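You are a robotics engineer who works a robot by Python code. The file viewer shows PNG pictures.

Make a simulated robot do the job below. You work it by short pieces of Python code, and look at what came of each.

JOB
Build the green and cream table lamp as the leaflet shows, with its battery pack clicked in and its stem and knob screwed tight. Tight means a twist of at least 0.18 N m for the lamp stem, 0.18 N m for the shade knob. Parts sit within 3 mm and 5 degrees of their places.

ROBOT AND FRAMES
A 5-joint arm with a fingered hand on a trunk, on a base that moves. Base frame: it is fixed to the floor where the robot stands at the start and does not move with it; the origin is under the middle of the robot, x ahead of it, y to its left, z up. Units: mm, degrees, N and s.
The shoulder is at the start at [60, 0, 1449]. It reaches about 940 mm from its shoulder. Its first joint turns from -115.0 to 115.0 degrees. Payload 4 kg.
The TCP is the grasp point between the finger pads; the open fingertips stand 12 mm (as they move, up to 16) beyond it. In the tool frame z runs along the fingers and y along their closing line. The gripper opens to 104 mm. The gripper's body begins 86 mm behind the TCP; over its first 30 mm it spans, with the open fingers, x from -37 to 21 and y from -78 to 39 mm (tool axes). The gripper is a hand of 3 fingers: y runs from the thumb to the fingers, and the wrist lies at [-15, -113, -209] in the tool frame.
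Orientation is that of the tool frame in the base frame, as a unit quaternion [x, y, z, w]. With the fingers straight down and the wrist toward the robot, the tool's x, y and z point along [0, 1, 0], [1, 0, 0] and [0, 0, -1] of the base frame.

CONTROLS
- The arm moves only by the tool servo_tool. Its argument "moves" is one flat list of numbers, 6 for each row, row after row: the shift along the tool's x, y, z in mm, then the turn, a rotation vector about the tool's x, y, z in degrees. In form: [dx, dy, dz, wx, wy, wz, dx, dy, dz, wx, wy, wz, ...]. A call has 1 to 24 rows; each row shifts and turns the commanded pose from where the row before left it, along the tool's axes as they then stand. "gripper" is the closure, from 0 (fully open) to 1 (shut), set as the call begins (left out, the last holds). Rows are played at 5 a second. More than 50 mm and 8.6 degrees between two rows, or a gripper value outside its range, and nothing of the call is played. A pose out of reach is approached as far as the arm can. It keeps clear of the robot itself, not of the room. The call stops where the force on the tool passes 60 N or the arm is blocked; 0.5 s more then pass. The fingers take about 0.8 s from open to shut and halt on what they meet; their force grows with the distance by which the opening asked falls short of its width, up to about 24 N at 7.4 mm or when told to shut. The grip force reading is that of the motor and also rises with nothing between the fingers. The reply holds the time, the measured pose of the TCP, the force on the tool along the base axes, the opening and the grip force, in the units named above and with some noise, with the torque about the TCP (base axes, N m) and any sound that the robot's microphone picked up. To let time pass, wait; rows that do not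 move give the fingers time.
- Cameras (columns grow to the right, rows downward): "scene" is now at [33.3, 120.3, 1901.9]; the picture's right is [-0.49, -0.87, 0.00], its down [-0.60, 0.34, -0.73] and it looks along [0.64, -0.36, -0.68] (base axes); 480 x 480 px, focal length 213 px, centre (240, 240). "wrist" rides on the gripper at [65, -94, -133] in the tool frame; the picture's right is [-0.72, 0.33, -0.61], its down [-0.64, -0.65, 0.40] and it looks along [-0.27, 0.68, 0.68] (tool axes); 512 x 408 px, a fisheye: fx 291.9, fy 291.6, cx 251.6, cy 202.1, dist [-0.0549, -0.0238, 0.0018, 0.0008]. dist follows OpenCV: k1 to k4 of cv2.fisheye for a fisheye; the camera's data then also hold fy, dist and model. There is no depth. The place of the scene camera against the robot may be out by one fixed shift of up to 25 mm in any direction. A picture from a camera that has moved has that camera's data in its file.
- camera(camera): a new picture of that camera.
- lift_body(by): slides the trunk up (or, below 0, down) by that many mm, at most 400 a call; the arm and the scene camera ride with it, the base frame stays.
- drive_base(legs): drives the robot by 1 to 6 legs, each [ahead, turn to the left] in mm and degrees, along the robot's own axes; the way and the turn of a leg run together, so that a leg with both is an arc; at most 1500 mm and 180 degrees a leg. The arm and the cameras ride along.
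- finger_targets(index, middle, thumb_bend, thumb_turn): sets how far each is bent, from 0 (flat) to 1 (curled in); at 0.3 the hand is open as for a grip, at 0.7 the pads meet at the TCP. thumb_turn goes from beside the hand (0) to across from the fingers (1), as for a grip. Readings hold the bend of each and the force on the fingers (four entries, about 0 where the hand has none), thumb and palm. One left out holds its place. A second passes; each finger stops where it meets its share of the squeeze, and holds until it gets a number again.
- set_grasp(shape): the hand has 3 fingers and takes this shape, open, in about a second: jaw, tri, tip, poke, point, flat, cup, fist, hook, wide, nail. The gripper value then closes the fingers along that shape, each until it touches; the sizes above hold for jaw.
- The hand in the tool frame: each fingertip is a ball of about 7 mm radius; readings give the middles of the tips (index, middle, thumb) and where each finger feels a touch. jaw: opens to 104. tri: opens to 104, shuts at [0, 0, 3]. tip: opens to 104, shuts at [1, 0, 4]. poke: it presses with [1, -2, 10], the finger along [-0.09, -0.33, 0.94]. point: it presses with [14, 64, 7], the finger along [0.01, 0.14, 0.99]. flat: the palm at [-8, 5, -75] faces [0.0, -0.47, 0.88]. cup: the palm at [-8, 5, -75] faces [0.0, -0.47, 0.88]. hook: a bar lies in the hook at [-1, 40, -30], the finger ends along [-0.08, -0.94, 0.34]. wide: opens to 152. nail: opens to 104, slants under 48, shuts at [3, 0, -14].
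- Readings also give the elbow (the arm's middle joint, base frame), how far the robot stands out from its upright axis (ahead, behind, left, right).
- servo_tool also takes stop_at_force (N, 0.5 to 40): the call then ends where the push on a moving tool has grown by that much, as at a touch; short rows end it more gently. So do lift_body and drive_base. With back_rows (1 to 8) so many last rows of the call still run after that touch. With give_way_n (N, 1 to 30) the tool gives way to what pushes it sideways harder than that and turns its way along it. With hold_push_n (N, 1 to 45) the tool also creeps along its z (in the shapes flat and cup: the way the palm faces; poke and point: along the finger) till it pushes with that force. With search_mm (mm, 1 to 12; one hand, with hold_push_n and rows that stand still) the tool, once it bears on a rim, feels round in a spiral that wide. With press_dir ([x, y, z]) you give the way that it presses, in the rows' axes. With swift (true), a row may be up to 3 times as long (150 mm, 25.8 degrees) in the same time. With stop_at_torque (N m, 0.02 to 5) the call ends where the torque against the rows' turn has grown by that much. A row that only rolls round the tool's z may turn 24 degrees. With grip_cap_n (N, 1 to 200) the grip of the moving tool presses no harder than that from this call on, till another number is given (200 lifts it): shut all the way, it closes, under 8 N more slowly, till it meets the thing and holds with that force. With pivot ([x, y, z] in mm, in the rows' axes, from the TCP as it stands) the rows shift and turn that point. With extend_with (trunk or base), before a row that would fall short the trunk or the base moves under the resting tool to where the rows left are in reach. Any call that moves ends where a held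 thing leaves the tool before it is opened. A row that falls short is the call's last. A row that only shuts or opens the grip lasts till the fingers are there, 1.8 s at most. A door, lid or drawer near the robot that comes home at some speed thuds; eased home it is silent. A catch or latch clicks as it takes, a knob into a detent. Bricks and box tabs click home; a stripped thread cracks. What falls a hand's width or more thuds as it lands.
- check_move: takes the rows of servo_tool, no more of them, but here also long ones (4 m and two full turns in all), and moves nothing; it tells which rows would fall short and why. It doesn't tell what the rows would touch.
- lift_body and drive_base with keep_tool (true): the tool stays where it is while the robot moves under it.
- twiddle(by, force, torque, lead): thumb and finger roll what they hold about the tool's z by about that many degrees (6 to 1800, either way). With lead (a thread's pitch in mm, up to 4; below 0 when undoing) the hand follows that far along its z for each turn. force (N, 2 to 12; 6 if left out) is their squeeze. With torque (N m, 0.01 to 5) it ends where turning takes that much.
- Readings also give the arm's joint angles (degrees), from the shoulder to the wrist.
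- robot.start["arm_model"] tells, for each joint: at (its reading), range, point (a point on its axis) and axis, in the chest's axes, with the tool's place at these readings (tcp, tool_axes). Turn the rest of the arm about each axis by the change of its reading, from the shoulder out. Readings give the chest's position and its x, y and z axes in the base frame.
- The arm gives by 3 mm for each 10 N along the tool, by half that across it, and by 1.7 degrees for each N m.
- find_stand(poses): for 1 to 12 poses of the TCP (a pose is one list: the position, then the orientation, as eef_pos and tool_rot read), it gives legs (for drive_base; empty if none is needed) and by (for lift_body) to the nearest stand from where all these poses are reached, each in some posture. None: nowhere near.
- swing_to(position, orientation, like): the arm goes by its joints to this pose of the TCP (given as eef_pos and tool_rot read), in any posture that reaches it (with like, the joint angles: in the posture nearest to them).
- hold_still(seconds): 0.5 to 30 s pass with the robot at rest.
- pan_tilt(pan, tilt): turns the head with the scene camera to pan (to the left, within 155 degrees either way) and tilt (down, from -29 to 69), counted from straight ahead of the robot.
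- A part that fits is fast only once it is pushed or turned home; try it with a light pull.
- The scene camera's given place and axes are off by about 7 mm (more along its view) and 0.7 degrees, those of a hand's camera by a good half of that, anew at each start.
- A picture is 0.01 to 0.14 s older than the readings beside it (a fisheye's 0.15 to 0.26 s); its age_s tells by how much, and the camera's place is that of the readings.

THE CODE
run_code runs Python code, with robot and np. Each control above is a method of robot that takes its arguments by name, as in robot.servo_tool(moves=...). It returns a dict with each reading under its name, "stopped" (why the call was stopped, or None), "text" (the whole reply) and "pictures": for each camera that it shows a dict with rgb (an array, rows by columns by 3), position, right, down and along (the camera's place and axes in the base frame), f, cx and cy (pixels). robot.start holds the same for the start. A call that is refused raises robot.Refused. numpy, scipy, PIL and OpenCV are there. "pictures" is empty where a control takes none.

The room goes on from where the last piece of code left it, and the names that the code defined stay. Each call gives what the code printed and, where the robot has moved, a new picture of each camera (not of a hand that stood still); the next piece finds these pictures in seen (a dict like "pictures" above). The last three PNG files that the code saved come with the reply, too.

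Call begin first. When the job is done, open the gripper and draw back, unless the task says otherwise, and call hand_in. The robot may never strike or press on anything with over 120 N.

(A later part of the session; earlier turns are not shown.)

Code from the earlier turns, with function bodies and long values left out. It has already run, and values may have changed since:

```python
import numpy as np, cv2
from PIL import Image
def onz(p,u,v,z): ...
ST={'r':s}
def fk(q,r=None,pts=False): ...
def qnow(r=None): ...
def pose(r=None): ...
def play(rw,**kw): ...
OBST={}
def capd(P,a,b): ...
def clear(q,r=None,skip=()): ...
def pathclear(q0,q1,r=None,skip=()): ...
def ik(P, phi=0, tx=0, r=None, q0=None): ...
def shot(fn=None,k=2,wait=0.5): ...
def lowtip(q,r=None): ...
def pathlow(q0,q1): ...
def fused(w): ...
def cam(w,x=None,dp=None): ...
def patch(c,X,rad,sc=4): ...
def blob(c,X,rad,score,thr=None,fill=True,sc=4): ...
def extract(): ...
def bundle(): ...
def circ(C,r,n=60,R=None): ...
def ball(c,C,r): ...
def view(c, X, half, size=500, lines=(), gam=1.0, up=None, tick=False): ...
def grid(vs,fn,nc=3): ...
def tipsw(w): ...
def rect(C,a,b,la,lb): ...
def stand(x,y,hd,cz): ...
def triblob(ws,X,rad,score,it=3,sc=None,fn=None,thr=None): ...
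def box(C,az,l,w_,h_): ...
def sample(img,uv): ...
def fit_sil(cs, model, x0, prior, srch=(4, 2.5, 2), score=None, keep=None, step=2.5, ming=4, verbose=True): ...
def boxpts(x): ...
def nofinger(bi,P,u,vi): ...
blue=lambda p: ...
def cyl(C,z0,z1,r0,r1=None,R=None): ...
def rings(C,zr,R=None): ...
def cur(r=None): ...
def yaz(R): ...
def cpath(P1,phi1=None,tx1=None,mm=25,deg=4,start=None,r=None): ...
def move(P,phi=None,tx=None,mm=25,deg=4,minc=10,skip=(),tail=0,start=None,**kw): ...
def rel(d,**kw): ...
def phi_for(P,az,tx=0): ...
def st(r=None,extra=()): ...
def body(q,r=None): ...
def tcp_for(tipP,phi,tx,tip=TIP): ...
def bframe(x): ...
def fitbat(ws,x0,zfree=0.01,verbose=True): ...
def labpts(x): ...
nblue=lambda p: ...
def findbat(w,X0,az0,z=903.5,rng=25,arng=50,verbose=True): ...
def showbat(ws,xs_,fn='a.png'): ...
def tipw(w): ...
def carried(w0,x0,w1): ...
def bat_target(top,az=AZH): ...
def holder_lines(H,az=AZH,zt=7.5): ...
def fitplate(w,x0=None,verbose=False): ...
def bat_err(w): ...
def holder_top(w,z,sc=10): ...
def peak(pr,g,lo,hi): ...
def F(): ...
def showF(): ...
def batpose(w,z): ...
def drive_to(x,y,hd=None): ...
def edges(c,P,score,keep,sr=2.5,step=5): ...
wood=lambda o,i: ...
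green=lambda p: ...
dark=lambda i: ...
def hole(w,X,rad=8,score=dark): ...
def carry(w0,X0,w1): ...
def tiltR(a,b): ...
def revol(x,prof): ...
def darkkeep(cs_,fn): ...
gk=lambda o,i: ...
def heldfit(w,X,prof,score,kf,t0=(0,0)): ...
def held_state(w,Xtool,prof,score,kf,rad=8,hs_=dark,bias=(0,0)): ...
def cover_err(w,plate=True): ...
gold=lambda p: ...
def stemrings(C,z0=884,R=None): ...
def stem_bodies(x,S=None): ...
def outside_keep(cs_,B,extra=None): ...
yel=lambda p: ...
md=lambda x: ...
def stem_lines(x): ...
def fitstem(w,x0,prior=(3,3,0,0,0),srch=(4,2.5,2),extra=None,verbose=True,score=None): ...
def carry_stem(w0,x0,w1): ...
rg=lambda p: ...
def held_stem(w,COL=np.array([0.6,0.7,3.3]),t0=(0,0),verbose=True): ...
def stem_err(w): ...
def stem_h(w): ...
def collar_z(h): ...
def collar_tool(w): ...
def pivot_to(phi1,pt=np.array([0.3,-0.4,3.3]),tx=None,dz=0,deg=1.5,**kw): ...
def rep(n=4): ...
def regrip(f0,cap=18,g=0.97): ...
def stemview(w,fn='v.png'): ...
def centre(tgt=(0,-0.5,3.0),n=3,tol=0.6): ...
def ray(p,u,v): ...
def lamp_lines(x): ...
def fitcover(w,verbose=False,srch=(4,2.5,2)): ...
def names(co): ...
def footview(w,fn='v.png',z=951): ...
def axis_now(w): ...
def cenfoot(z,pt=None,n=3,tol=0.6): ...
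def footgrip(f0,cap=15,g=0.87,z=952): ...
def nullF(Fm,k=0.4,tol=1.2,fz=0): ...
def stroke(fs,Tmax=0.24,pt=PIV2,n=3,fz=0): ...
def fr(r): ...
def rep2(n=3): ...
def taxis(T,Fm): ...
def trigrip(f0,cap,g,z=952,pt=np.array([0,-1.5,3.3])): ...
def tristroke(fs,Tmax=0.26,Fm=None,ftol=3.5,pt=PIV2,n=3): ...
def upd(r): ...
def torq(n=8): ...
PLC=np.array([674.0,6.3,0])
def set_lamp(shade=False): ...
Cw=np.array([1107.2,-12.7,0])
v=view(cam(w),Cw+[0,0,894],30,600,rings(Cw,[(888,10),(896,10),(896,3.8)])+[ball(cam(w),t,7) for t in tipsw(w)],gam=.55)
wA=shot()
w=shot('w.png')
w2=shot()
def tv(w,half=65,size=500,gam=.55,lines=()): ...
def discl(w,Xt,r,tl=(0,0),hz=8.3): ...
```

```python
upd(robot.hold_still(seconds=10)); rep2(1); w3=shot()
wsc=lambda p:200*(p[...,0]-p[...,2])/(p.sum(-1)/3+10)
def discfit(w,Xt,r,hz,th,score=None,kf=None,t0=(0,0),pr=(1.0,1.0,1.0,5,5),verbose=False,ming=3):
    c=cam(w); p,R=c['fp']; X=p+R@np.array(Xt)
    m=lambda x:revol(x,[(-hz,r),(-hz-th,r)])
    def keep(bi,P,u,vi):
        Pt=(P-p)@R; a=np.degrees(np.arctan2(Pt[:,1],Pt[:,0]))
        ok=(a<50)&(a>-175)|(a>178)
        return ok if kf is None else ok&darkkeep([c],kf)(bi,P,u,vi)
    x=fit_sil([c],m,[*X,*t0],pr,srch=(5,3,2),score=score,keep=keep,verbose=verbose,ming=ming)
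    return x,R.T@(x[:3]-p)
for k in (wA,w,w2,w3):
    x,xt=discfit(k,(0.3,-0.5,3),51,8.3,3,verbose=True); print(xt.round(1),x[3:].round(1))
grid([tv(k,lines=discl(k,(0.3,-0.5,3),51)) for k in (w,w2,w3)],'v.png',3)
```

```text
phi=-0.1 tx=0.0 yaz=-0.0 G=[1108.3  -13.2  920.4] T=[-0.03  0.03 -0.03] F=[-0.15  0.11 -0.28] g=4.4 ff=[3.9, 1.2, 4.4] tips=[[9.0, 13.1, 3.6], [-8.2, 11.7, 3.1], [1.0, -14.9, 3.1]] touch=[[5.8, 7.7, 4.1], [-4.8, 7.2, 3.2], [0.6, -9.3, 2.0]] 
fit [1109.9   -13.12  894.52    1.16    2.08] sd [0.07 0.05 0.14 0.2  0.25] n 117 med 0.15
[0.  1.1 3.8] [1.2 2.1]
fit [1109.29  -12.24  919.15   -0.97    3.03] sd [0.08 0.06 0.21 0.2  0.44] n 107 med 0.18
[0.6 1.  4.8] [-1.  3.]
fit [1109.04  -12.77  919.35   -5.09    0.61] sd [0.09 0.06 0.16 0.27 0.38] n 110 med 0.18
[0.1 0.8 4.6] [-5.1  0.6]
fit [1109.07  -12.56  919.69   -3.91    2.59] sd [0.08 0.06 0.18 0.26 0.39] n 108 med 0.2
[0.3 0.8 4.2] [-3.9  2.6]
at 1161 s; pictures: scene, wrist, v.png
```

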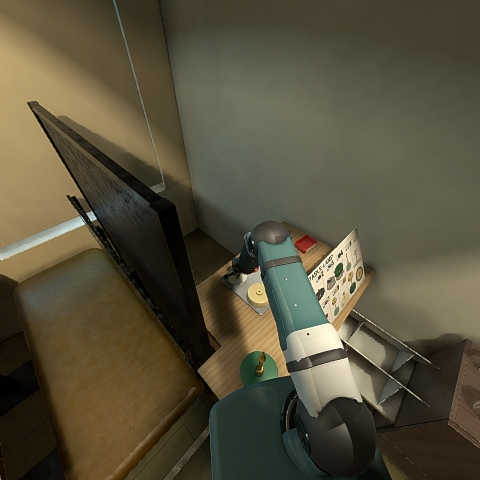

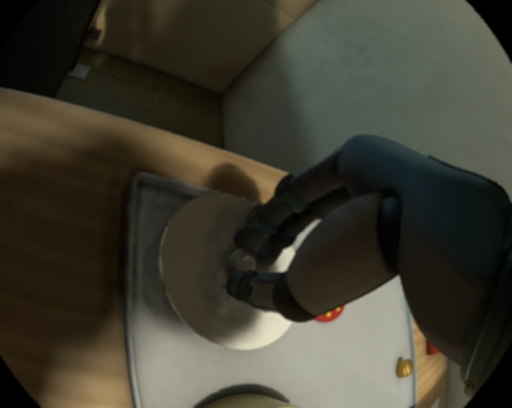

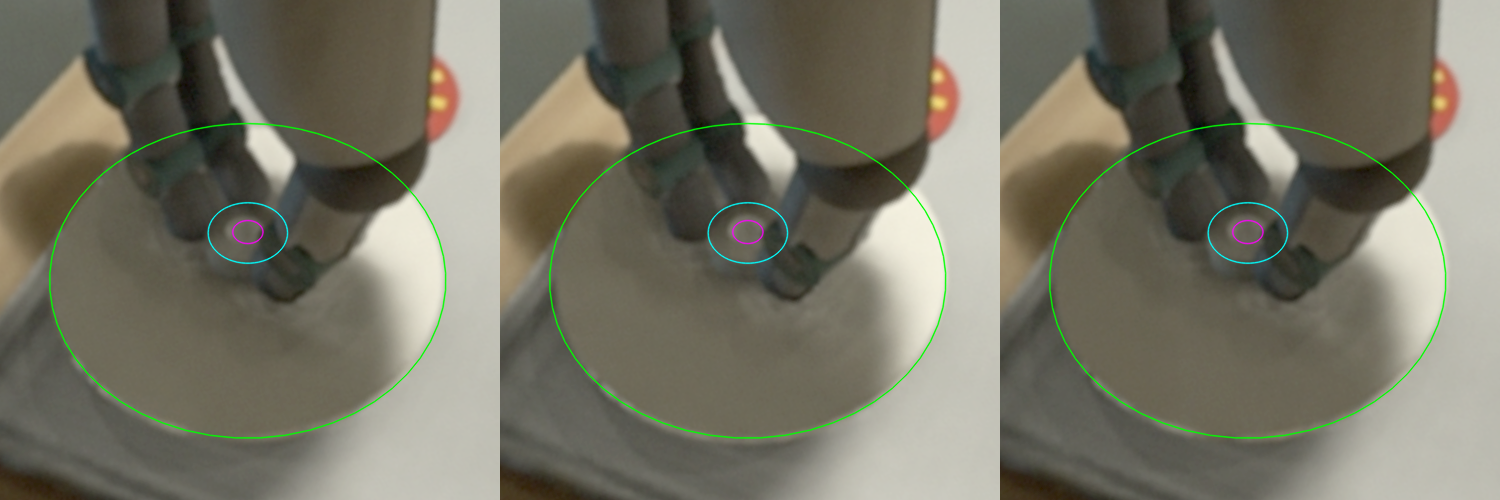

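```python
move([1090,-13,1040],0,0,mm=14); st()
move([948,-10,1180],0,0,mm=14,tail=1); st()
w=shot(); print(discfit(w,(0.3,0.3,4),51,8.3,3))
assert ST['r']['finger forces'][4]>2
r=upd(robot.drive_base(legs=[[-90,0],[-90,0],[-89,0]])); st(); print(r['robot x, y, heading'],r['chest position'])
w=shot('w.png'); print(discfit(w,(0.3,0.3,4),51,8.3,3))
```

```text
t=1162.8 P=[1089.4  -11.9 1038.8] phi=0.0 tx=0.0 yaz=0.0 F=[-0.1, 0.6, -1.3] T=[-0.02, 0.01, 0.0] w=13.2 g=4.0 ff=[3.9, 1.2, 0.0, 0.0, 4.2, 0.0] tips=[[9.0, 13.1, 3.6], [-8.2, 11.7, 3.1], [1.0, -14.9, 3.1]] stop=None
    touch : [[5.5, 7.9, 4.2], [-5.3, 7.2, 2.9], [0.7, -10.4, 3.2]]
t=1166.3 P=[ 948.2  -12.1 1179.9] phi=0.1 tx=0.1 yaz=-0.1 F=[0.2, -0.7, 0.2] T=[-0.01, 0.0, -0.03] w=13.2 g=4.3 ff=[3.8, 1.4, 0.0, 0.0, 4.2, 0.0] tips=[[9.0, 13.1, 3.6], [-8.2, 11.7, 3.1], [1.0, -14.9, 3.1]] stop=None
    touch : [[5.3, 8.3, 3.8], [-4.7, 6.4, 2.8], [0.6, -9.8, 3.1]]
(array([ 948.727,  -11.298, 1175.084,   -2.926,    2.065]), array([-0.423,  0.895,  4.164]))
t=1169.6 P=[ 679.3    6.9 1180. ] phi=0.0 tx=-0.1 yaz=-0.2 F=[-1.3, -0.2, 0.0] T=[0.01, 0.01, 0.0] w=13.2 g=4.0 ff=[3.8, 1.4, 0.1, 0.0, 4.1, 0.1] tips=[[9.0, 13.1, 3.6], [-8.2, 11.7, 3.1], [1.0, -14.9, 3.1]] stop=None
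    touch : [[5.0, 9.0, 4.2], [-5.2, 7.5, 2.7], [0.2, -9.4, 3.1]]
[157.9, -1.7, -3.7] [157.3, -5.0, 1363.1]
(array([ 680.564,    5.943, 1175.457,   -2.778,    1.415]), array([-0.083,  0.426,  3.543]))
at 1170 s; pictures: scene, wrist, w.png
```

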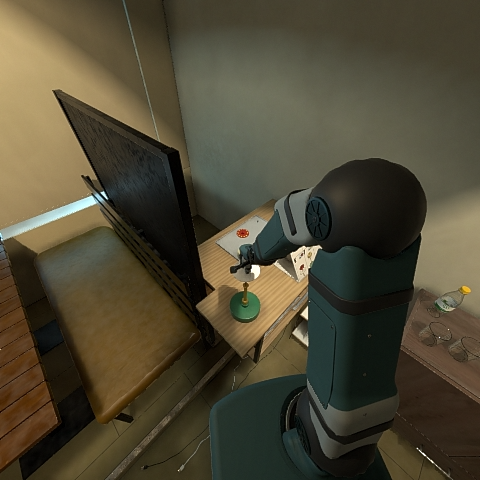

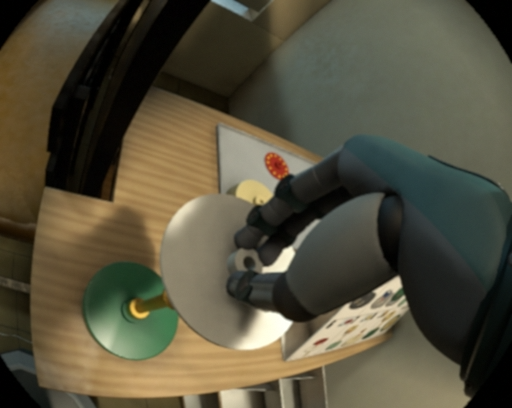

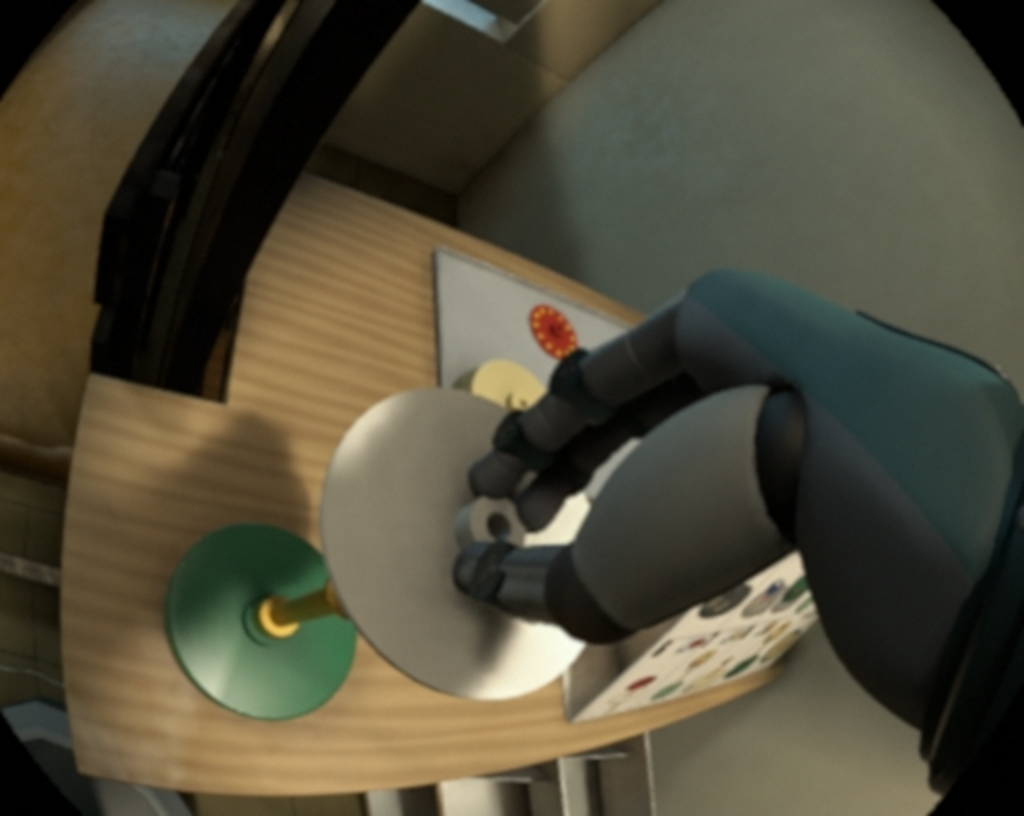

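```python
wp=[]
for P in ([745,-35,1150],[760,20,1150],[690,-70,1150],[735,-40,1115]):
    move(P,0,0,mm=15,tail=1); wp.append(shot())
def pinfit(ws,x0=None,verbose=True):
    cs_=[cam(w) for w in ws]
    return fit_sil(cs_,lambda y:[cyl([y[0],y[1],0],1085,y[2],y[3])],x0 or [PLC[0],PLC[1],1124.5,3.5],[2,2,2,.3],score=lambda p:-p[...,2]*1.0,keep=lambda bi,P,u,vi:P[:,2]>1088,step=1.0,verbose=verbose)
for w in wp: print(fitcover(w),stem_h(w))
vs=[view(cam(w),PLC+[0,0,1110],30,380,rings(PLC,[(1124.5,3.5),(1076.5,12)]),gam=.8) for w in wp]
grid([v['rgb'] for v in vs]+vs,'v.png',4)
```

```text
[673.634   6.838   0.   ] (np.float64(942.52), np.float64(0.9), np.float64(11.2))
[672.607   6.314   0.   ] (np.float64(941.82), np.float64(-1.39), np.float64(10.98))
[672.948   6.908   0.   ] (np.float64(947.31), np.float64(-1.25), np.float64(10.59))
[672.156   6.051   0.   ] (np.float64(942.55), np.float64(0.83), np.float64(11.61))
at 1179 s; pictures: scene, wrist, v.png
```

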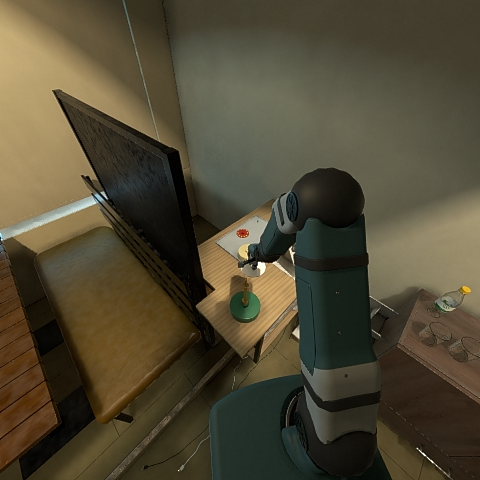

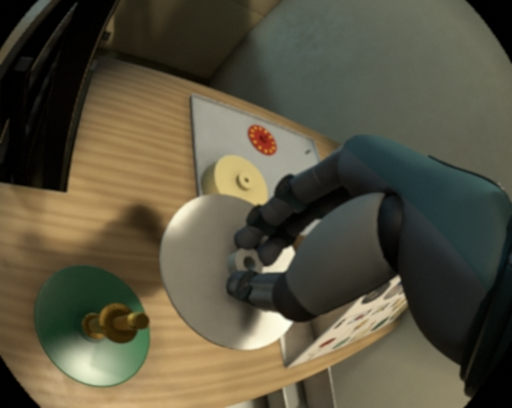

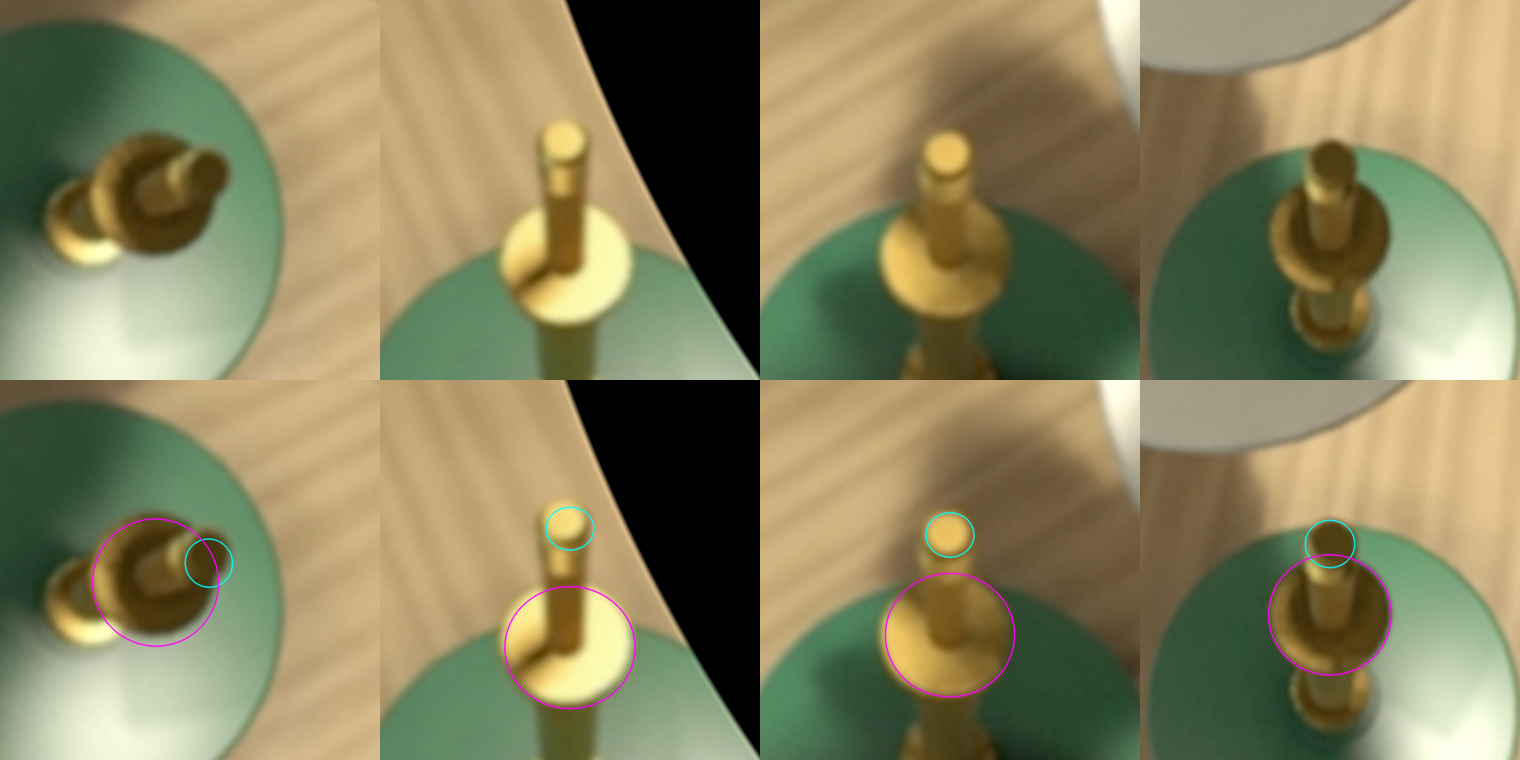

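```python
PIN=np.array([674.6,6.5,1124.8])
move([735,-40,1160],0,0,mm=15); move(PIN+[0,0,25],3.5,0,mm=15,tail=1); w=shot()
def holetool(w,zt=3.3,g=(0,-0.3),rad=7,score=dark):
    p,R=cam(w)['fp']; X,rr=hole(w,p+R@np.array([g[0],g[1],zt]),rad,score); return X,R.T@(X-p),rr
for k in wp[1:]+[w]: print(holetool(k)[1:],discfit(k,(0,-0.3,3.3),51,8.3,3,pr=(.5,.5,.5,6,6)))
X=holetool(w)[0]
v=view(cam(w),X,22,500,[circ(X,3.8),circ(X,10)]+[ball(cam(w),t,7) for t in tipsw(w)],gam=.6); grid([v['rgb'],v],'v.png',2); st()
```

```text
(array([-2.029, -2.608,  3.303]), np.float64(6.043313533894178)) (array([ 759.26 ,   19.047, 1145.714,   -3.05 ,    1.453]), array([-0.048,  0.445,  3.522]))
(array([-2.005, -2.783,  3.297]), np.float64(6.099201379066756)) (array([ 689.647,  -67.573, 1145.682,   -2.143,    2.279]), array([-0.173,  0.435,  3.465]))
(array([-2.036, -2.671,  3.298]), np.float64(6.071412785204078)) (array([ 736.162,  -40.366, 1110.83 ,   -2.469,    2.244]), array([-0.055,  0.394,  3.22 ]))
(array([-1.944, -2.689,  3.199]), np.float64(5.940944294971003)) (array([ 674.476,    5.088, 1145.531,    0.664,    1.162]), array([-0.21 ,  0.447,  3.309]))
t=1181.9 P=[ 673.9    4.9 1149. ] phi=3.4 tx=0.4 yaz=-5.1 F=[0.12, -0.14, -0.39] T=[0.01, -0.02, 0.0] w=13.2 g=3.8 ff=[3.7, 1.5, 0.1, 0.0, 4.1, 0.0] tips=[[9.0, 13.1, 3.6], [-8.2, 11.7, 3.1], [1.0, -14.9, 3.1]] stop=None
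    touch : [[4.9, 8.8, 4.3], [-4.4, 7.6, 3.2], [1.0, -8.2, 3.0]]
at 1182 s; pictures: scene, wrist, v.png
```

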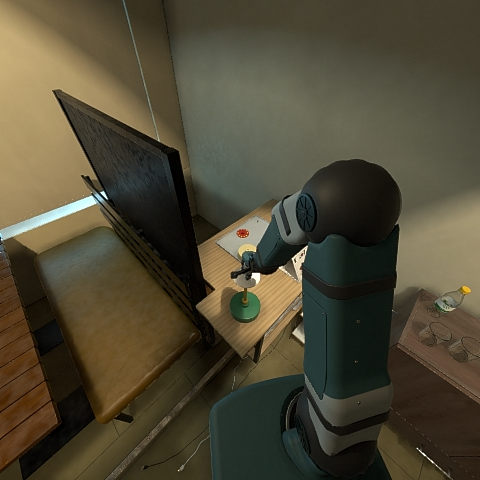

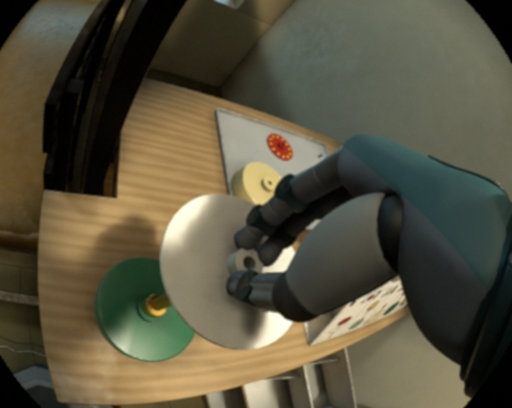

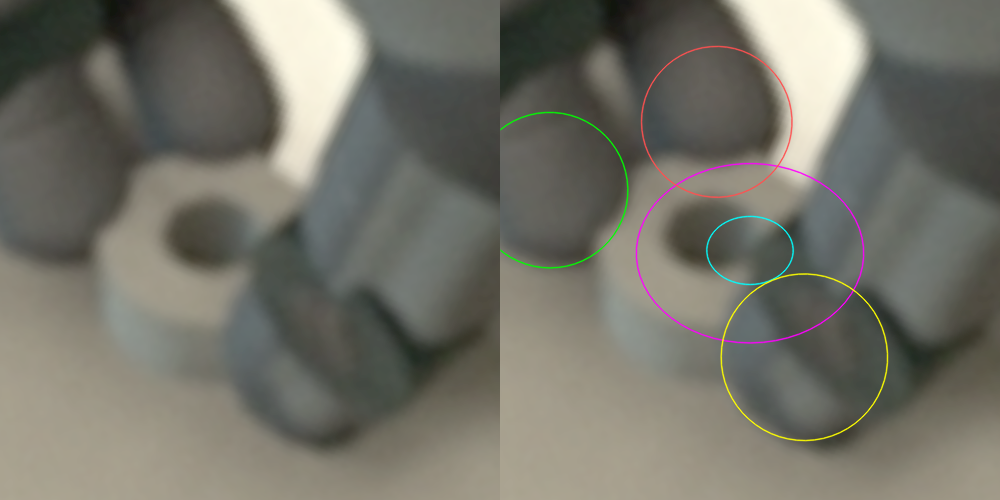

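```python
p,R=cam(w)['fp']
for zt in (2.5,3.3,4.0):
    Xh=onz(v,214,234,p[2]-zt); print(zt,(R.T@(Xh-p)).round(2))
HT=R.T@(onz(v,214,234,p[2]-3.3)-p)
def align(HT,z,tgt=None,n=3,tol=0.5):
    tgt=PIN if tgt is None else tgt
    for i in range(n):
        w=shot(); p,R=cam(w)['fp']; p=(2*p+fk(qnow())[0]-FKB)/3 if False else p
        d=np.r_[tgt[:2],z]-(p+R@HT); print('d',d.round(2),'cover',fitcover(w).round(1))
        if np.linalg.norm(d[:2])<tol and abs(d[2])<1.5 or i==n-1: break
        rel(d,tail=1,mm=5)
    return w
w=align(HT,PIN[2]+11.5+4,n=4)
r=rel([0,0,-16],mm=0.8,stop_at_force=1.5); rep2(1); print(pose()[0]); w=shot('w.png')
```

```text
2.5 [0.03 0.   2.51]
3.3 [-0.36  0.54  3.28]
4.0 [-0.71  1.01  3.96]
d [-0.04  1.66 -5.38] cover [673.3   6.8   0. ]
d [-0.65 -0.6  -0.03] cover [673.8   7.6   0. ]
d [ 1.06  0.36 -1.66] cover [673.7   6.9   0. ]
d [-1.07 -0.24  0.44] cover [674.3   7.    0. ]
   >> stopped in row 20 : the force on the tool changed by as much as was asked; the commanded pose now lies on the row's line, as far along as the tool got
STOPPED stopped in row 20: the force on the tool changed by as much as was asked; the commanded pose now lies on the row's line, as far along as the tool got
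phi=3.5 tx=0.3 yaz=-5.0 G=[ 675.     8.1 1124.9] T=[ 0.   -0.02  0.01] F=[-0.15 -1.31 -0.54] g=4.4 ff=[3.1, 2.0, 4.0] tips=[[9.0, 13.1, 3.6], [-8.2, 11.7, 3.1], [1.0, -14.9, 3.1]] touch=[[5.0, 9.0, 3.9], [-4.9, 8.9, 3.3], [1.2, -9.5, 2.2]] 
[ 675.4    7.6 1128.2]
at 1191 s; pictures: scene, wrist, w.png
```

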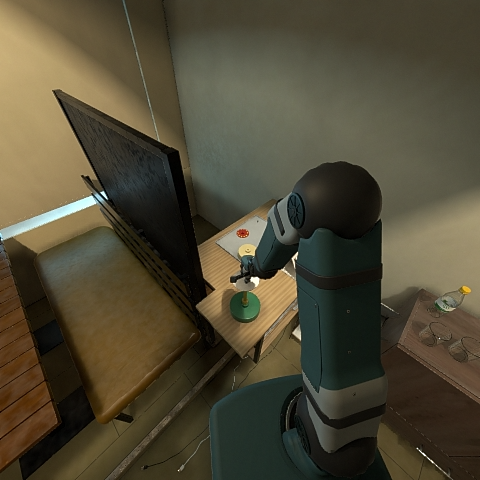

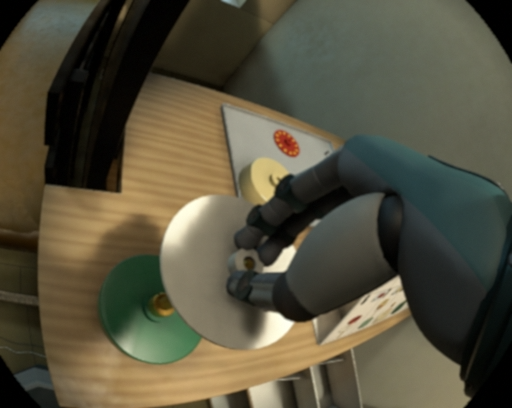

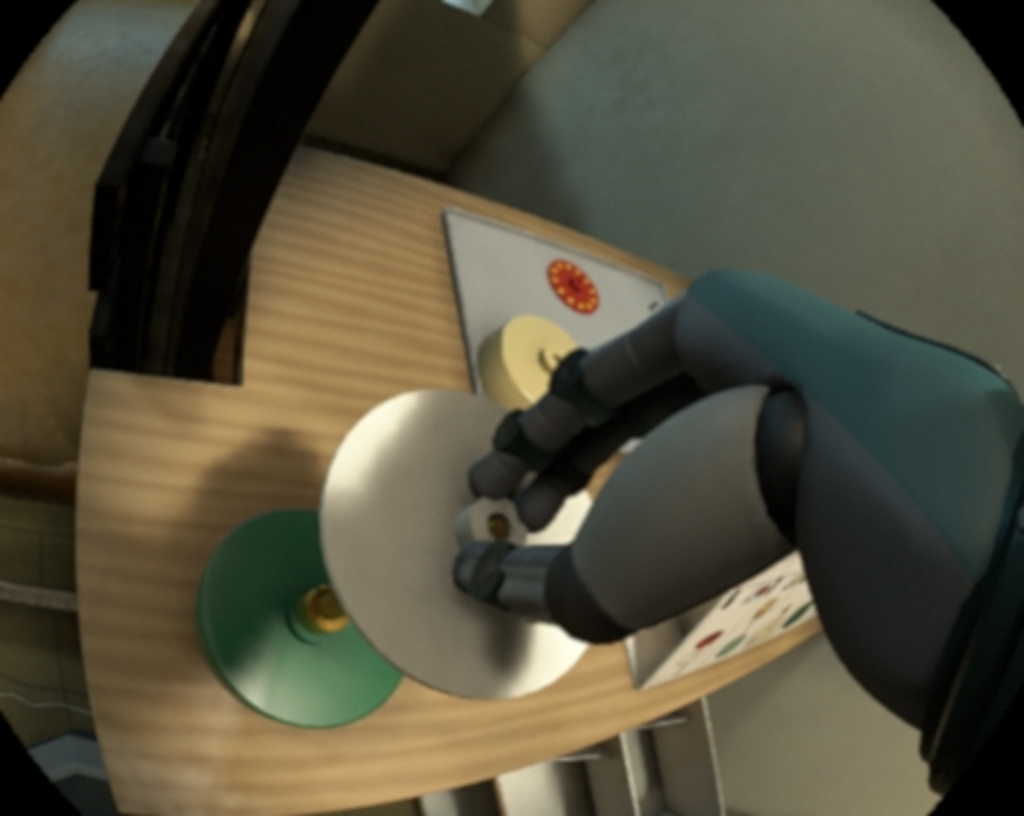

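```python
def slide(zend,step=8,thr=2.2,mm=1.2):
    for i in range(25):
        Fm=torq(1)[1]; P=pose()[0]; print('z',P.round(1),'F',Fm,'ff',[ST['r']['finger forces'][i] for i in (0,1,4)])
        if P[2]<zend or Fm[2]>1.3: break
        d=np.r_[np.clip(Fm[:2]*0.45,-1,1)*(np.linalg.norm(Fm[:2])>0.6),0]
        if d.any(): rel(d)
        r=play(np.tile(np.r_[pose()[1].T@np.array([0,0,-mm]),0,0,0],(int(step/mm),1)),stop_at_force=thr)
slide(1087)
w=shot('w.png'); print(discfit(w,HT,51,8.3,3,pr=(.5,.5,.5,6,6)))
```

```text
z [ 675.4    7.6 1128.2] F [ 0.3  -0.59 -0.8 ] ff [3.1, 2.0, 4.0]
z [ 673.1    7.7 1120.8] F [ 0.46 -0.22 -0.6 ] ff [2.9, 2.0, 3.7]
z [ 674.2    6.4 1114.5] F [-0.19 -0.15 -0.16] ff [2.6, 2.2, 4.4]
z [ 674.6    7.3 1107.5] F [-0.24 -0.09 -0.39] ff [2.7, 2.2, 4.4]
z [ 673.9    7.5 1099.2] F [-0.22  0.06  0.07] ff [3.9, 3.0, 4.7]
z [ 675.1    6.8 1093.7] F [-0.12 -0.54  0.05] ff [3.6, 3.2, 4.2]
   >> stopped in row 3 : the force on the tool changed by as much as was asked; the commanded pose now lies on the row's line, as far along as the tool got
z [ 673.1    7.  1091.8] F [-0.15 -0.14  1.17] ff [3.6, 2.7, 5.1]
   >> stopped in row 3 : the force on the tool changed by as much as was asked; the commanded pose now lies on the row's line, as far along as the tool got
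z [ 673.2    7.  1091.5] F [0.31 0.67 1.55] ff [3.5, 3.4, 5.5]
(array([ 675.227,    6.137, 1087.796,    0.753,    0.762]), array([-0.785,  1.196,  3.502]))
at 1206 s; pictures: scene, wrist, w.png
```

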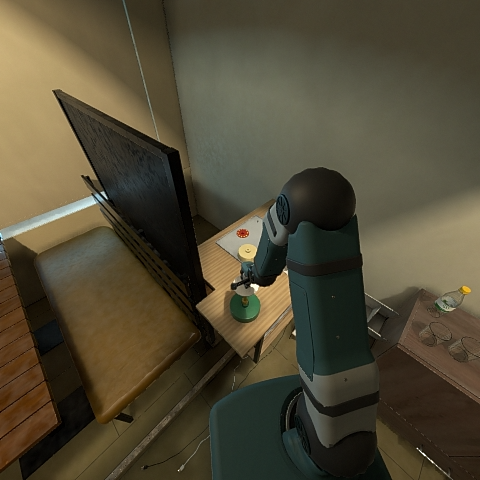

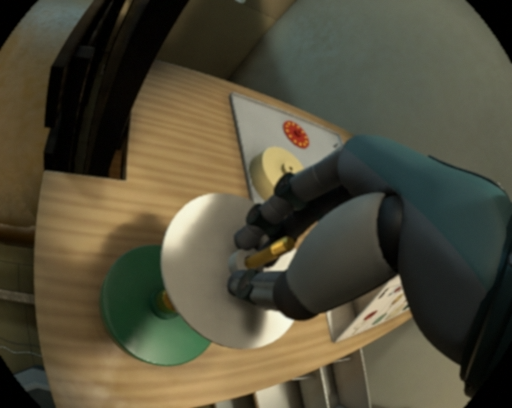

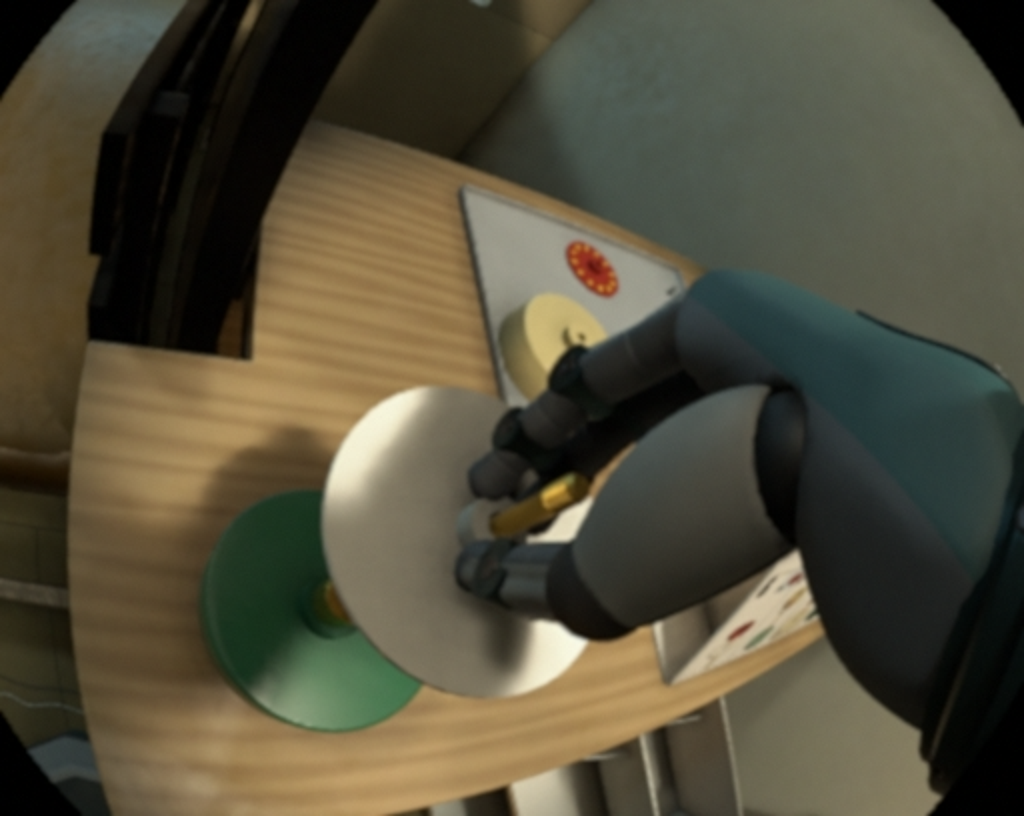

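```python
rel([0,0,0.8]); upd(robot.servo_tool(moves=[0]*6,gripper=0.84)); upd(robot.servo_tool(moves=[0]*6,gripper=0.7)); rep2(1)
rel([0,0,60],mm=6,stop_at_force=2.5); 
move([690,0,1180],0,0,tail=1); w=shot('w.png')
def stackview(w,parts,fn='v.png',half=70):
    L=[]
    for z,r in parts: L.append(circ(np.r_[PIN[:2],z],r))
    v=view(cam(w),np.r_[PIN[:2],1095],half,600,L,gam=.8); grid([v['rgb'],v],fn,2)
stackview(w,[(1079.8,51),(1088,10),(1124.8,3.5)]); print(fitcover(w))
```

```text
Traceback (most recent call last):
  File "code158", line 1, in <module>
    rel([0,0,0.8]); upd(robot.servo_tool(moves=[0]*6,gripper=0.84)); upd(robot.servo_tool(moves=[0]*6,gripper=0.7)); rep2(1)
    ~~~^^^^^^^^^^^
  File "code39", line 25, in rel
    def rel(d,**kw): return move(cur()[0]+np.array(d,float),**kw)
                            ~~~~^^^^^^^^^^^^^^^^^^^^^^^^^^^^^^^^^
  File "code39", line 20, in move
    if c[0]<minc: raise RuntimeError(f'too close {c}')
                  ^^^^^^^^^^^^^^^^^^^^^^^^^^^^^^^^^^^^
RuntimeError: too close (3.9, 'lamp', 'f')
at 1206 s; pictures: none, as the robot has not moved
```

```python
OBST.pop('lamp',None)
rel([0,0,0.8]); upd(robot.servo_tool(moves=[0]*6,gripper=0.84)); upd(robot.servo_tool(moves=[0]*6,gripper=0.7)); rep2(1)
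rel([0,0,60],mm=6,stop_at_force=2.5); 
move([690,0,1180],0,0,tail=1); w=shot('w.png')
def stackview(w,parts,fn='v.png',half=70):
    L=[]
    for z,r in parts: L.append(circ(np.r_[PIN[:2],z],r))
    v=view(cam(w),np.r_[PIN[:2],1095],half,600,L,gam=.8); grid([v['rgb'],v],fn,2)
stackview(w,[(1079.8,51),(1088,10),(1124.8,3.5)]); print(fitcover(w))
```

```text
phi=3.5 tx=0.3 yaz=-5.0 G=[ 672.8    7.5 1088.2] T=[-0.02  0.03  0.03] F=[0.02 0.16 0.28] g=0.0 ff=[0.1, 0.2, 0.1] tips=[[9.0, 22.4, 3.8], [-7.4, 22.5, 2.7], [-0.2, -23.9, 3.7]] touch=None 
[672.313   7.581   0.   ]
at 1213 s; pictures: scene, wrist, w.png, v.png
```

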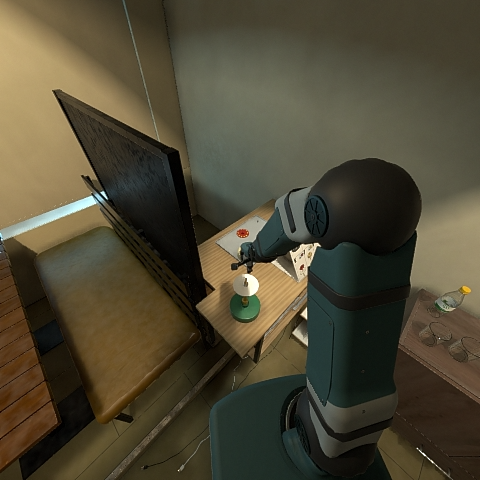

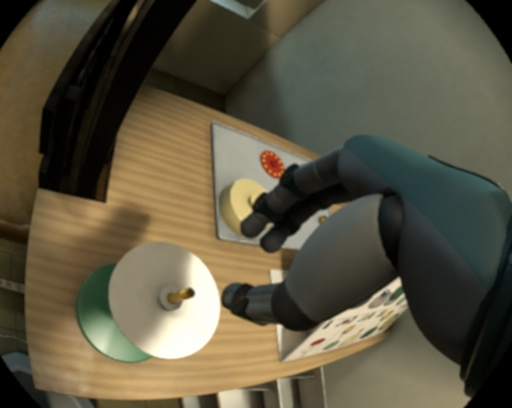

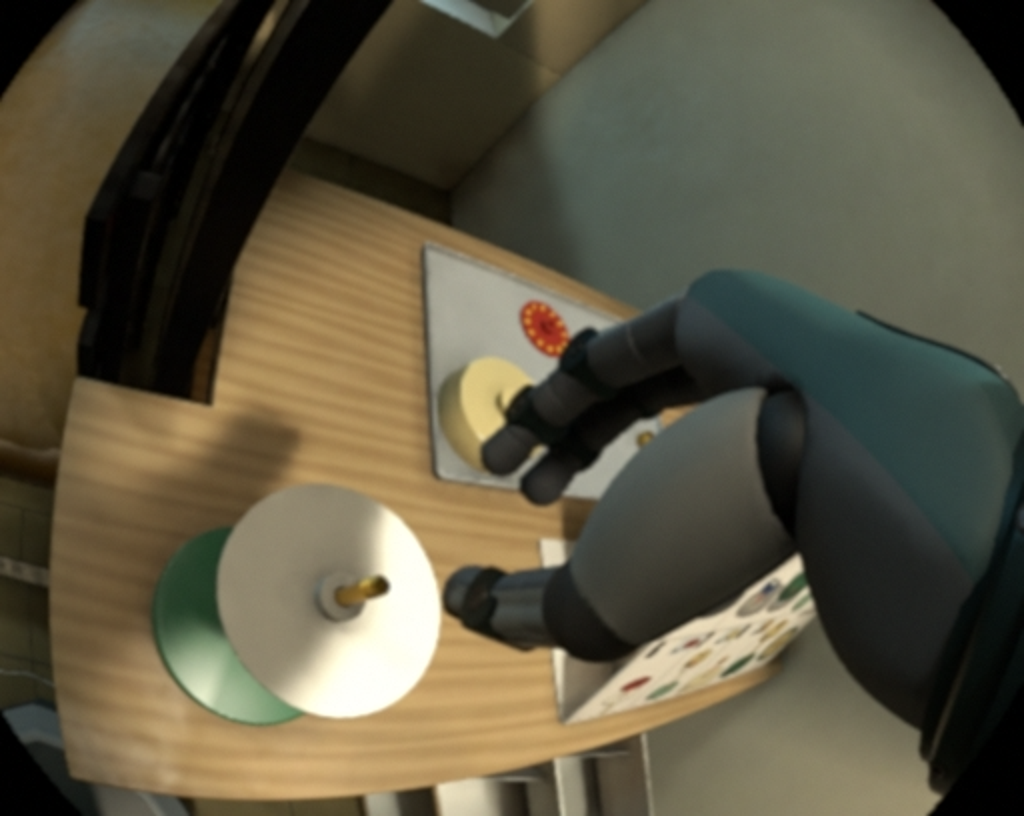

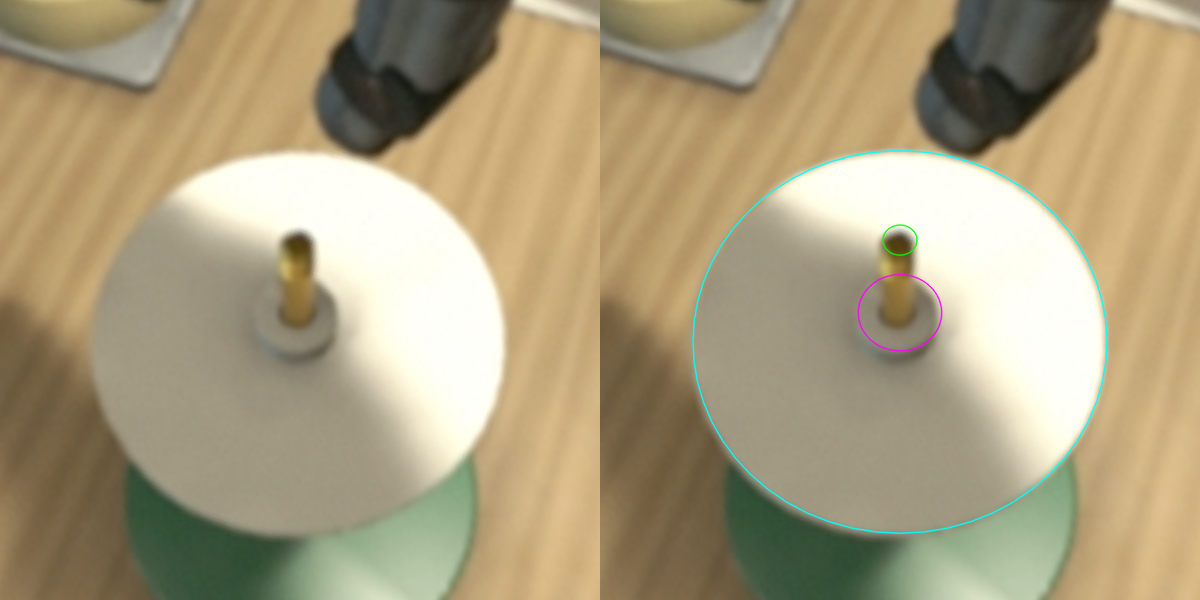

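```python
set_lamp(True)
r=upd(robot.drive_base(legs=drive_to(432,-21))); print(r['robot x, y, heading'],r['chest position'],clear(qnow()))
move([1130,-80,1050],0,0,tail=1)
ws_=[]
for P,f in (([1175,-115,945],0),([1140,-110,935],0),([1165.7,-107.9,925],0)):
    move(P,f,0,tail=1); ws_.append(shot()); print(clear(qnow()))
Image.fromarray(ws_[-1]['rgb']).resize((1024,816),Image.BICUBIC).save('w.png')
cs_=[cam(w) for w in ws_]
redsc=lambda p:150*(p[...,0]-p[...,2])/(p.sum(-1)/3+15)
xx=fit_sil(cs_,lambda x:[cyl([x[0],x[1],0],884.5,x[2],x[3])],[1165.7,-107.9,887.5,39.5],[2,2,1,1],score=redsc)
Cr=np.r_[xx[:2],0]
vs=[view(c,Cr+[0,0,891],26,450,rings(Cr,[(887.5,10),(896,10),(896,4)]),gam=.7) for c in cs_]
grid([v['rgb'] for v in vs]+vs,'v.png',3); st()
```

```text
[433.4, -23.6, -3.9] [432.2, -23.1, 1361.9] (86.4, 'partition', 'cam')
(126.1, 'leaflet', 'fore')
(111.4, 'leaflet', 'fore')
(119.3, 'leaflet', 'fore')
fit [1165.98 -107.76  886.29   39.47] sd [0.1  0.1  0.29 0.11] n 342 med 0.37
t=1221.8 P=[1164.  -108.5  925.1] phi=-0.0 tx=0.3 yaz=-8.2 F=[0.35, -0.26, -0.17] T=[-0.02, 0.0, 0.0] w=32.9 g=0.1 ff=[0.0, 0.0, 0.0, 0.0, 0.0, 0.1] tips=[[9.0, 22.4, 3.8], [-7.4, 22.5, 2.7], [-0.2, -23.9, 3.7]] stop=None
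at 1222 s; pictures: scene, wrist, w.png, v.png
```

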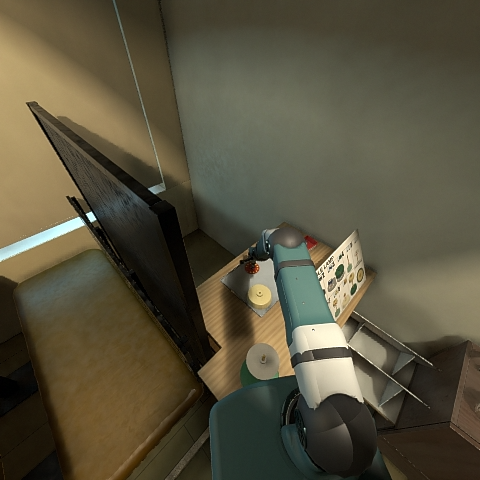

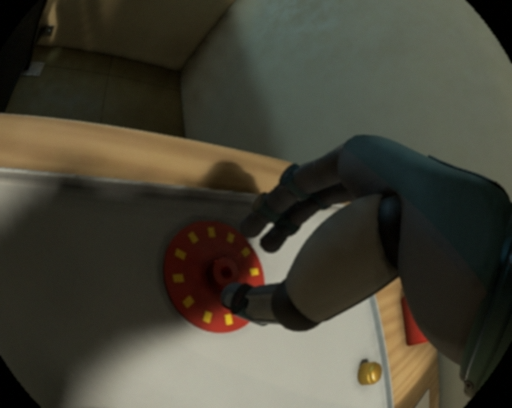

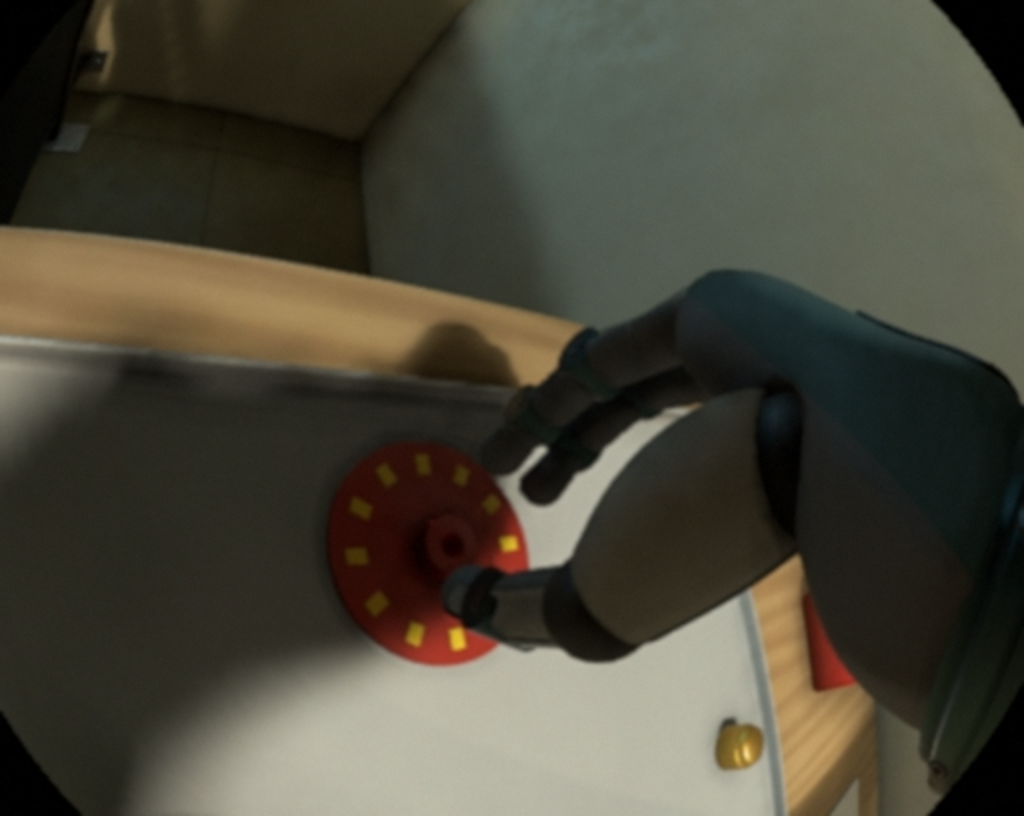

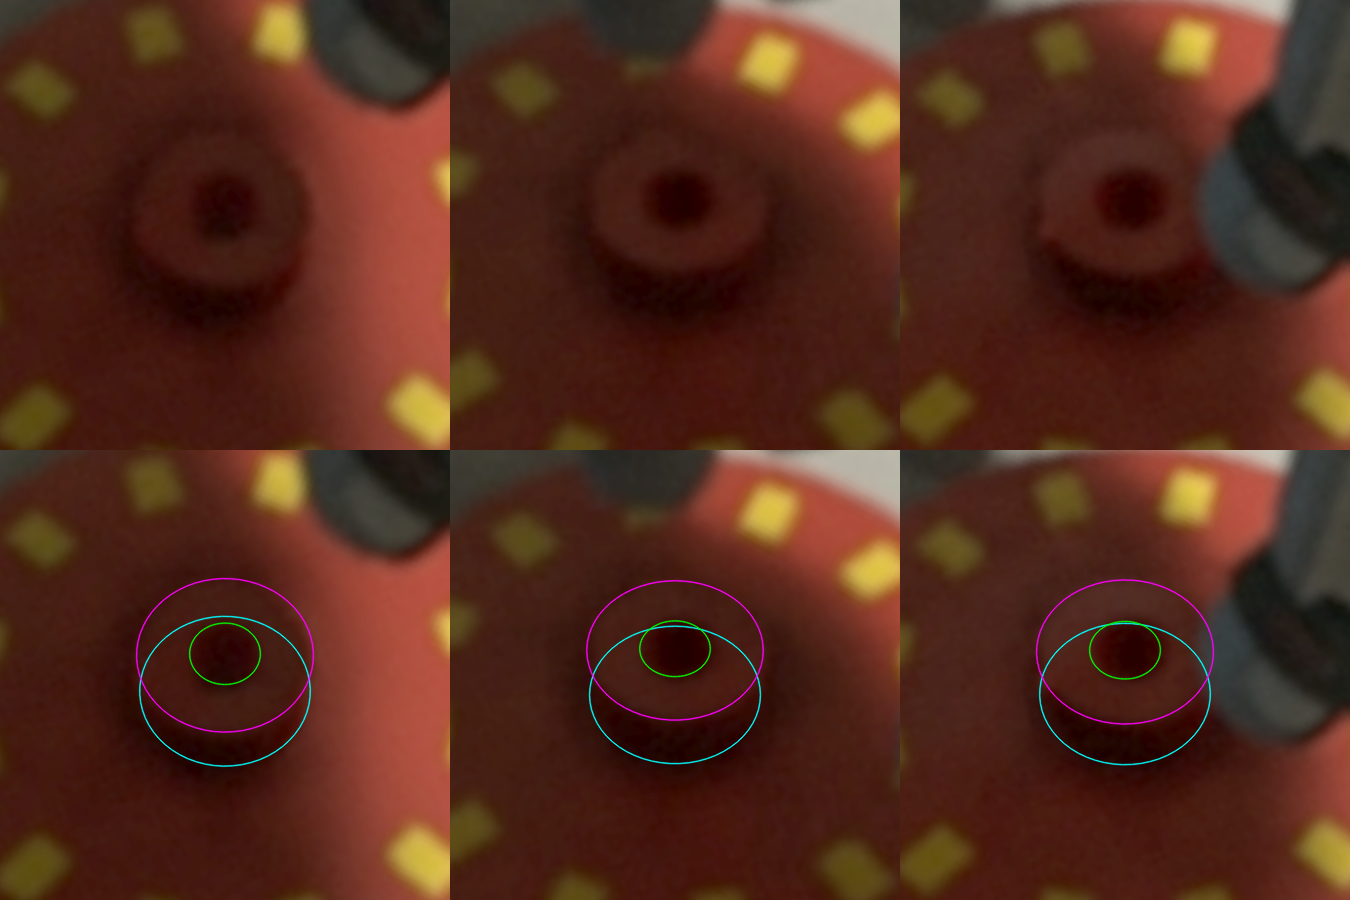

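```python
Cr=np.array([1165.7,-108.1,0]); GPT=np.array([0,-0.5,3.5])
upd(robot.servo_tool(moves=[0]*6,gripper=0.74))
move(tcp_for(Cr+[0,0,905],0,0,GPT),0,0,mm=6,tail=1); w=shot(); p,R=cam(w)['fp']; d=Cr+[0,0,899.5]-(p+R@GPT); print(d)
rel(d,mm=3,tail=1); st()
rel([0,0,-7],mm=0.7,stop_at_force=1.6); rep2(2); print(pose()[0])
if F()[2]<1: upd(robot.servo_tool(moves=[0,0,0.6,0,0,0]+[0]*6)); rep2(1)
upd(robot.servo_tool(moves=[0]*6,gripper=0.8,grip_cap_n=3)); rep2(1)
upd(robot.servo_tool(moves=[0]*18,gripper=0.9,grip_cap_n=3)); rep2(2); print(ST['r']['width'],pose()[0])
w=shot()
v=view(cam(w),Cr+[0,0,894],30,600,rings(Cr,[(888,10),(896,10),(896,3.8)])+[ball(cam(w),t,7) for t in tipsw(w)],gam=.55); grid([v['rgb'],v],'v2.png',2)
```

```text
[-2.404 -2.193 -6.596]
t=1225.5 P=[1166.4 -109.1  901.9] phi=-0.1 tx=-0.0 yaz=-8.2 F=[-1.1, 0.2, -0.5] T=[-0.02, 0.02, 0.01] w=25.2 g=0.0 ff=[0.1, 0.0, 0.0, 0.0, 0.0, 0.1] tips=[[9.0, 20.8, 4.9], [-9.3, 21.1, 4.1], [0.2, -20.7, 3.3]] stop=None
   >> stopped in row 5 : the force on the tool changed by as much as was asked; the commanded pose now lies on the row's line, as far along as the tool got
STOPPED stopped in row 5: the force on the tool changed by as much as was asked; the commanded pose now lies on the row's line, as far along as the tool got
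phi=-0.1 tx=-0.1 yaz=-8.2 G=[1165.3 -108.5  895.8] T=[-0.01  0.    0.  ] F=[-0.17  0.14  0.51] g=0.2 ff=[0.0, 0.1, 0.3] tips=[[9.1, 19.2, 3.9], [-9.3, 21.1, 4.1], [0.6, -21.9, 2.8]] touch=[None, None, [4.9, -24.6, 11.6]] 
[1165.6 -108.8  899.1]
phi=-0.1 tx=-0.1 yaz=-8.2 G=[1165.3 -108.5  895.8] T=[0.02 0.   0.03] F=[0.41 0.04 0.29] g=0.2 ff=[0.0, 0.0, 0.4] tips=[[9.1, 19.2, 3.9], [-9.3, 21.1, 4.1], [-0.1, -21.2, 3.1]] touch=[None, None, [4.3, -24.9, 11.9]] 
phi=-0.1 tx=-0.1 yaz=-8.2 G=[1165.4 -108.5  895.6] T=[0.02 0.02 0.  ] F=[-0.34 -0.1   0.13] g=0.0 ff=[0.0, 0.0, 0.0] tips=[[9.1, 17.7, 3.1], [-9.6, 18.0, 5.1], [-0.4, -17.4, 2.6]] touch=None 
phi=-0.1 tx=-0.1 yaz=-8.2 G=[1165.4 -108.5  895.7] T=[-0.01   0.005  0.005] F=[0.11 0.18 0.51] g=3.3 ff=[1.7, 0.5, 2.1] tips=[[8.6, 14.2, 3.8], [-8.6, 12.8, 3.9], [0.5, -15.1, 3.0]] touch=[[7.3, 8.8, 3.8], [-6.5, 7.0, 4.4], [1.9, -9.4, 3.2]] 
15.7 [1165.7 -108.8  899. ]
at 1234 s; pictures: scene, wrist, v2.png
```

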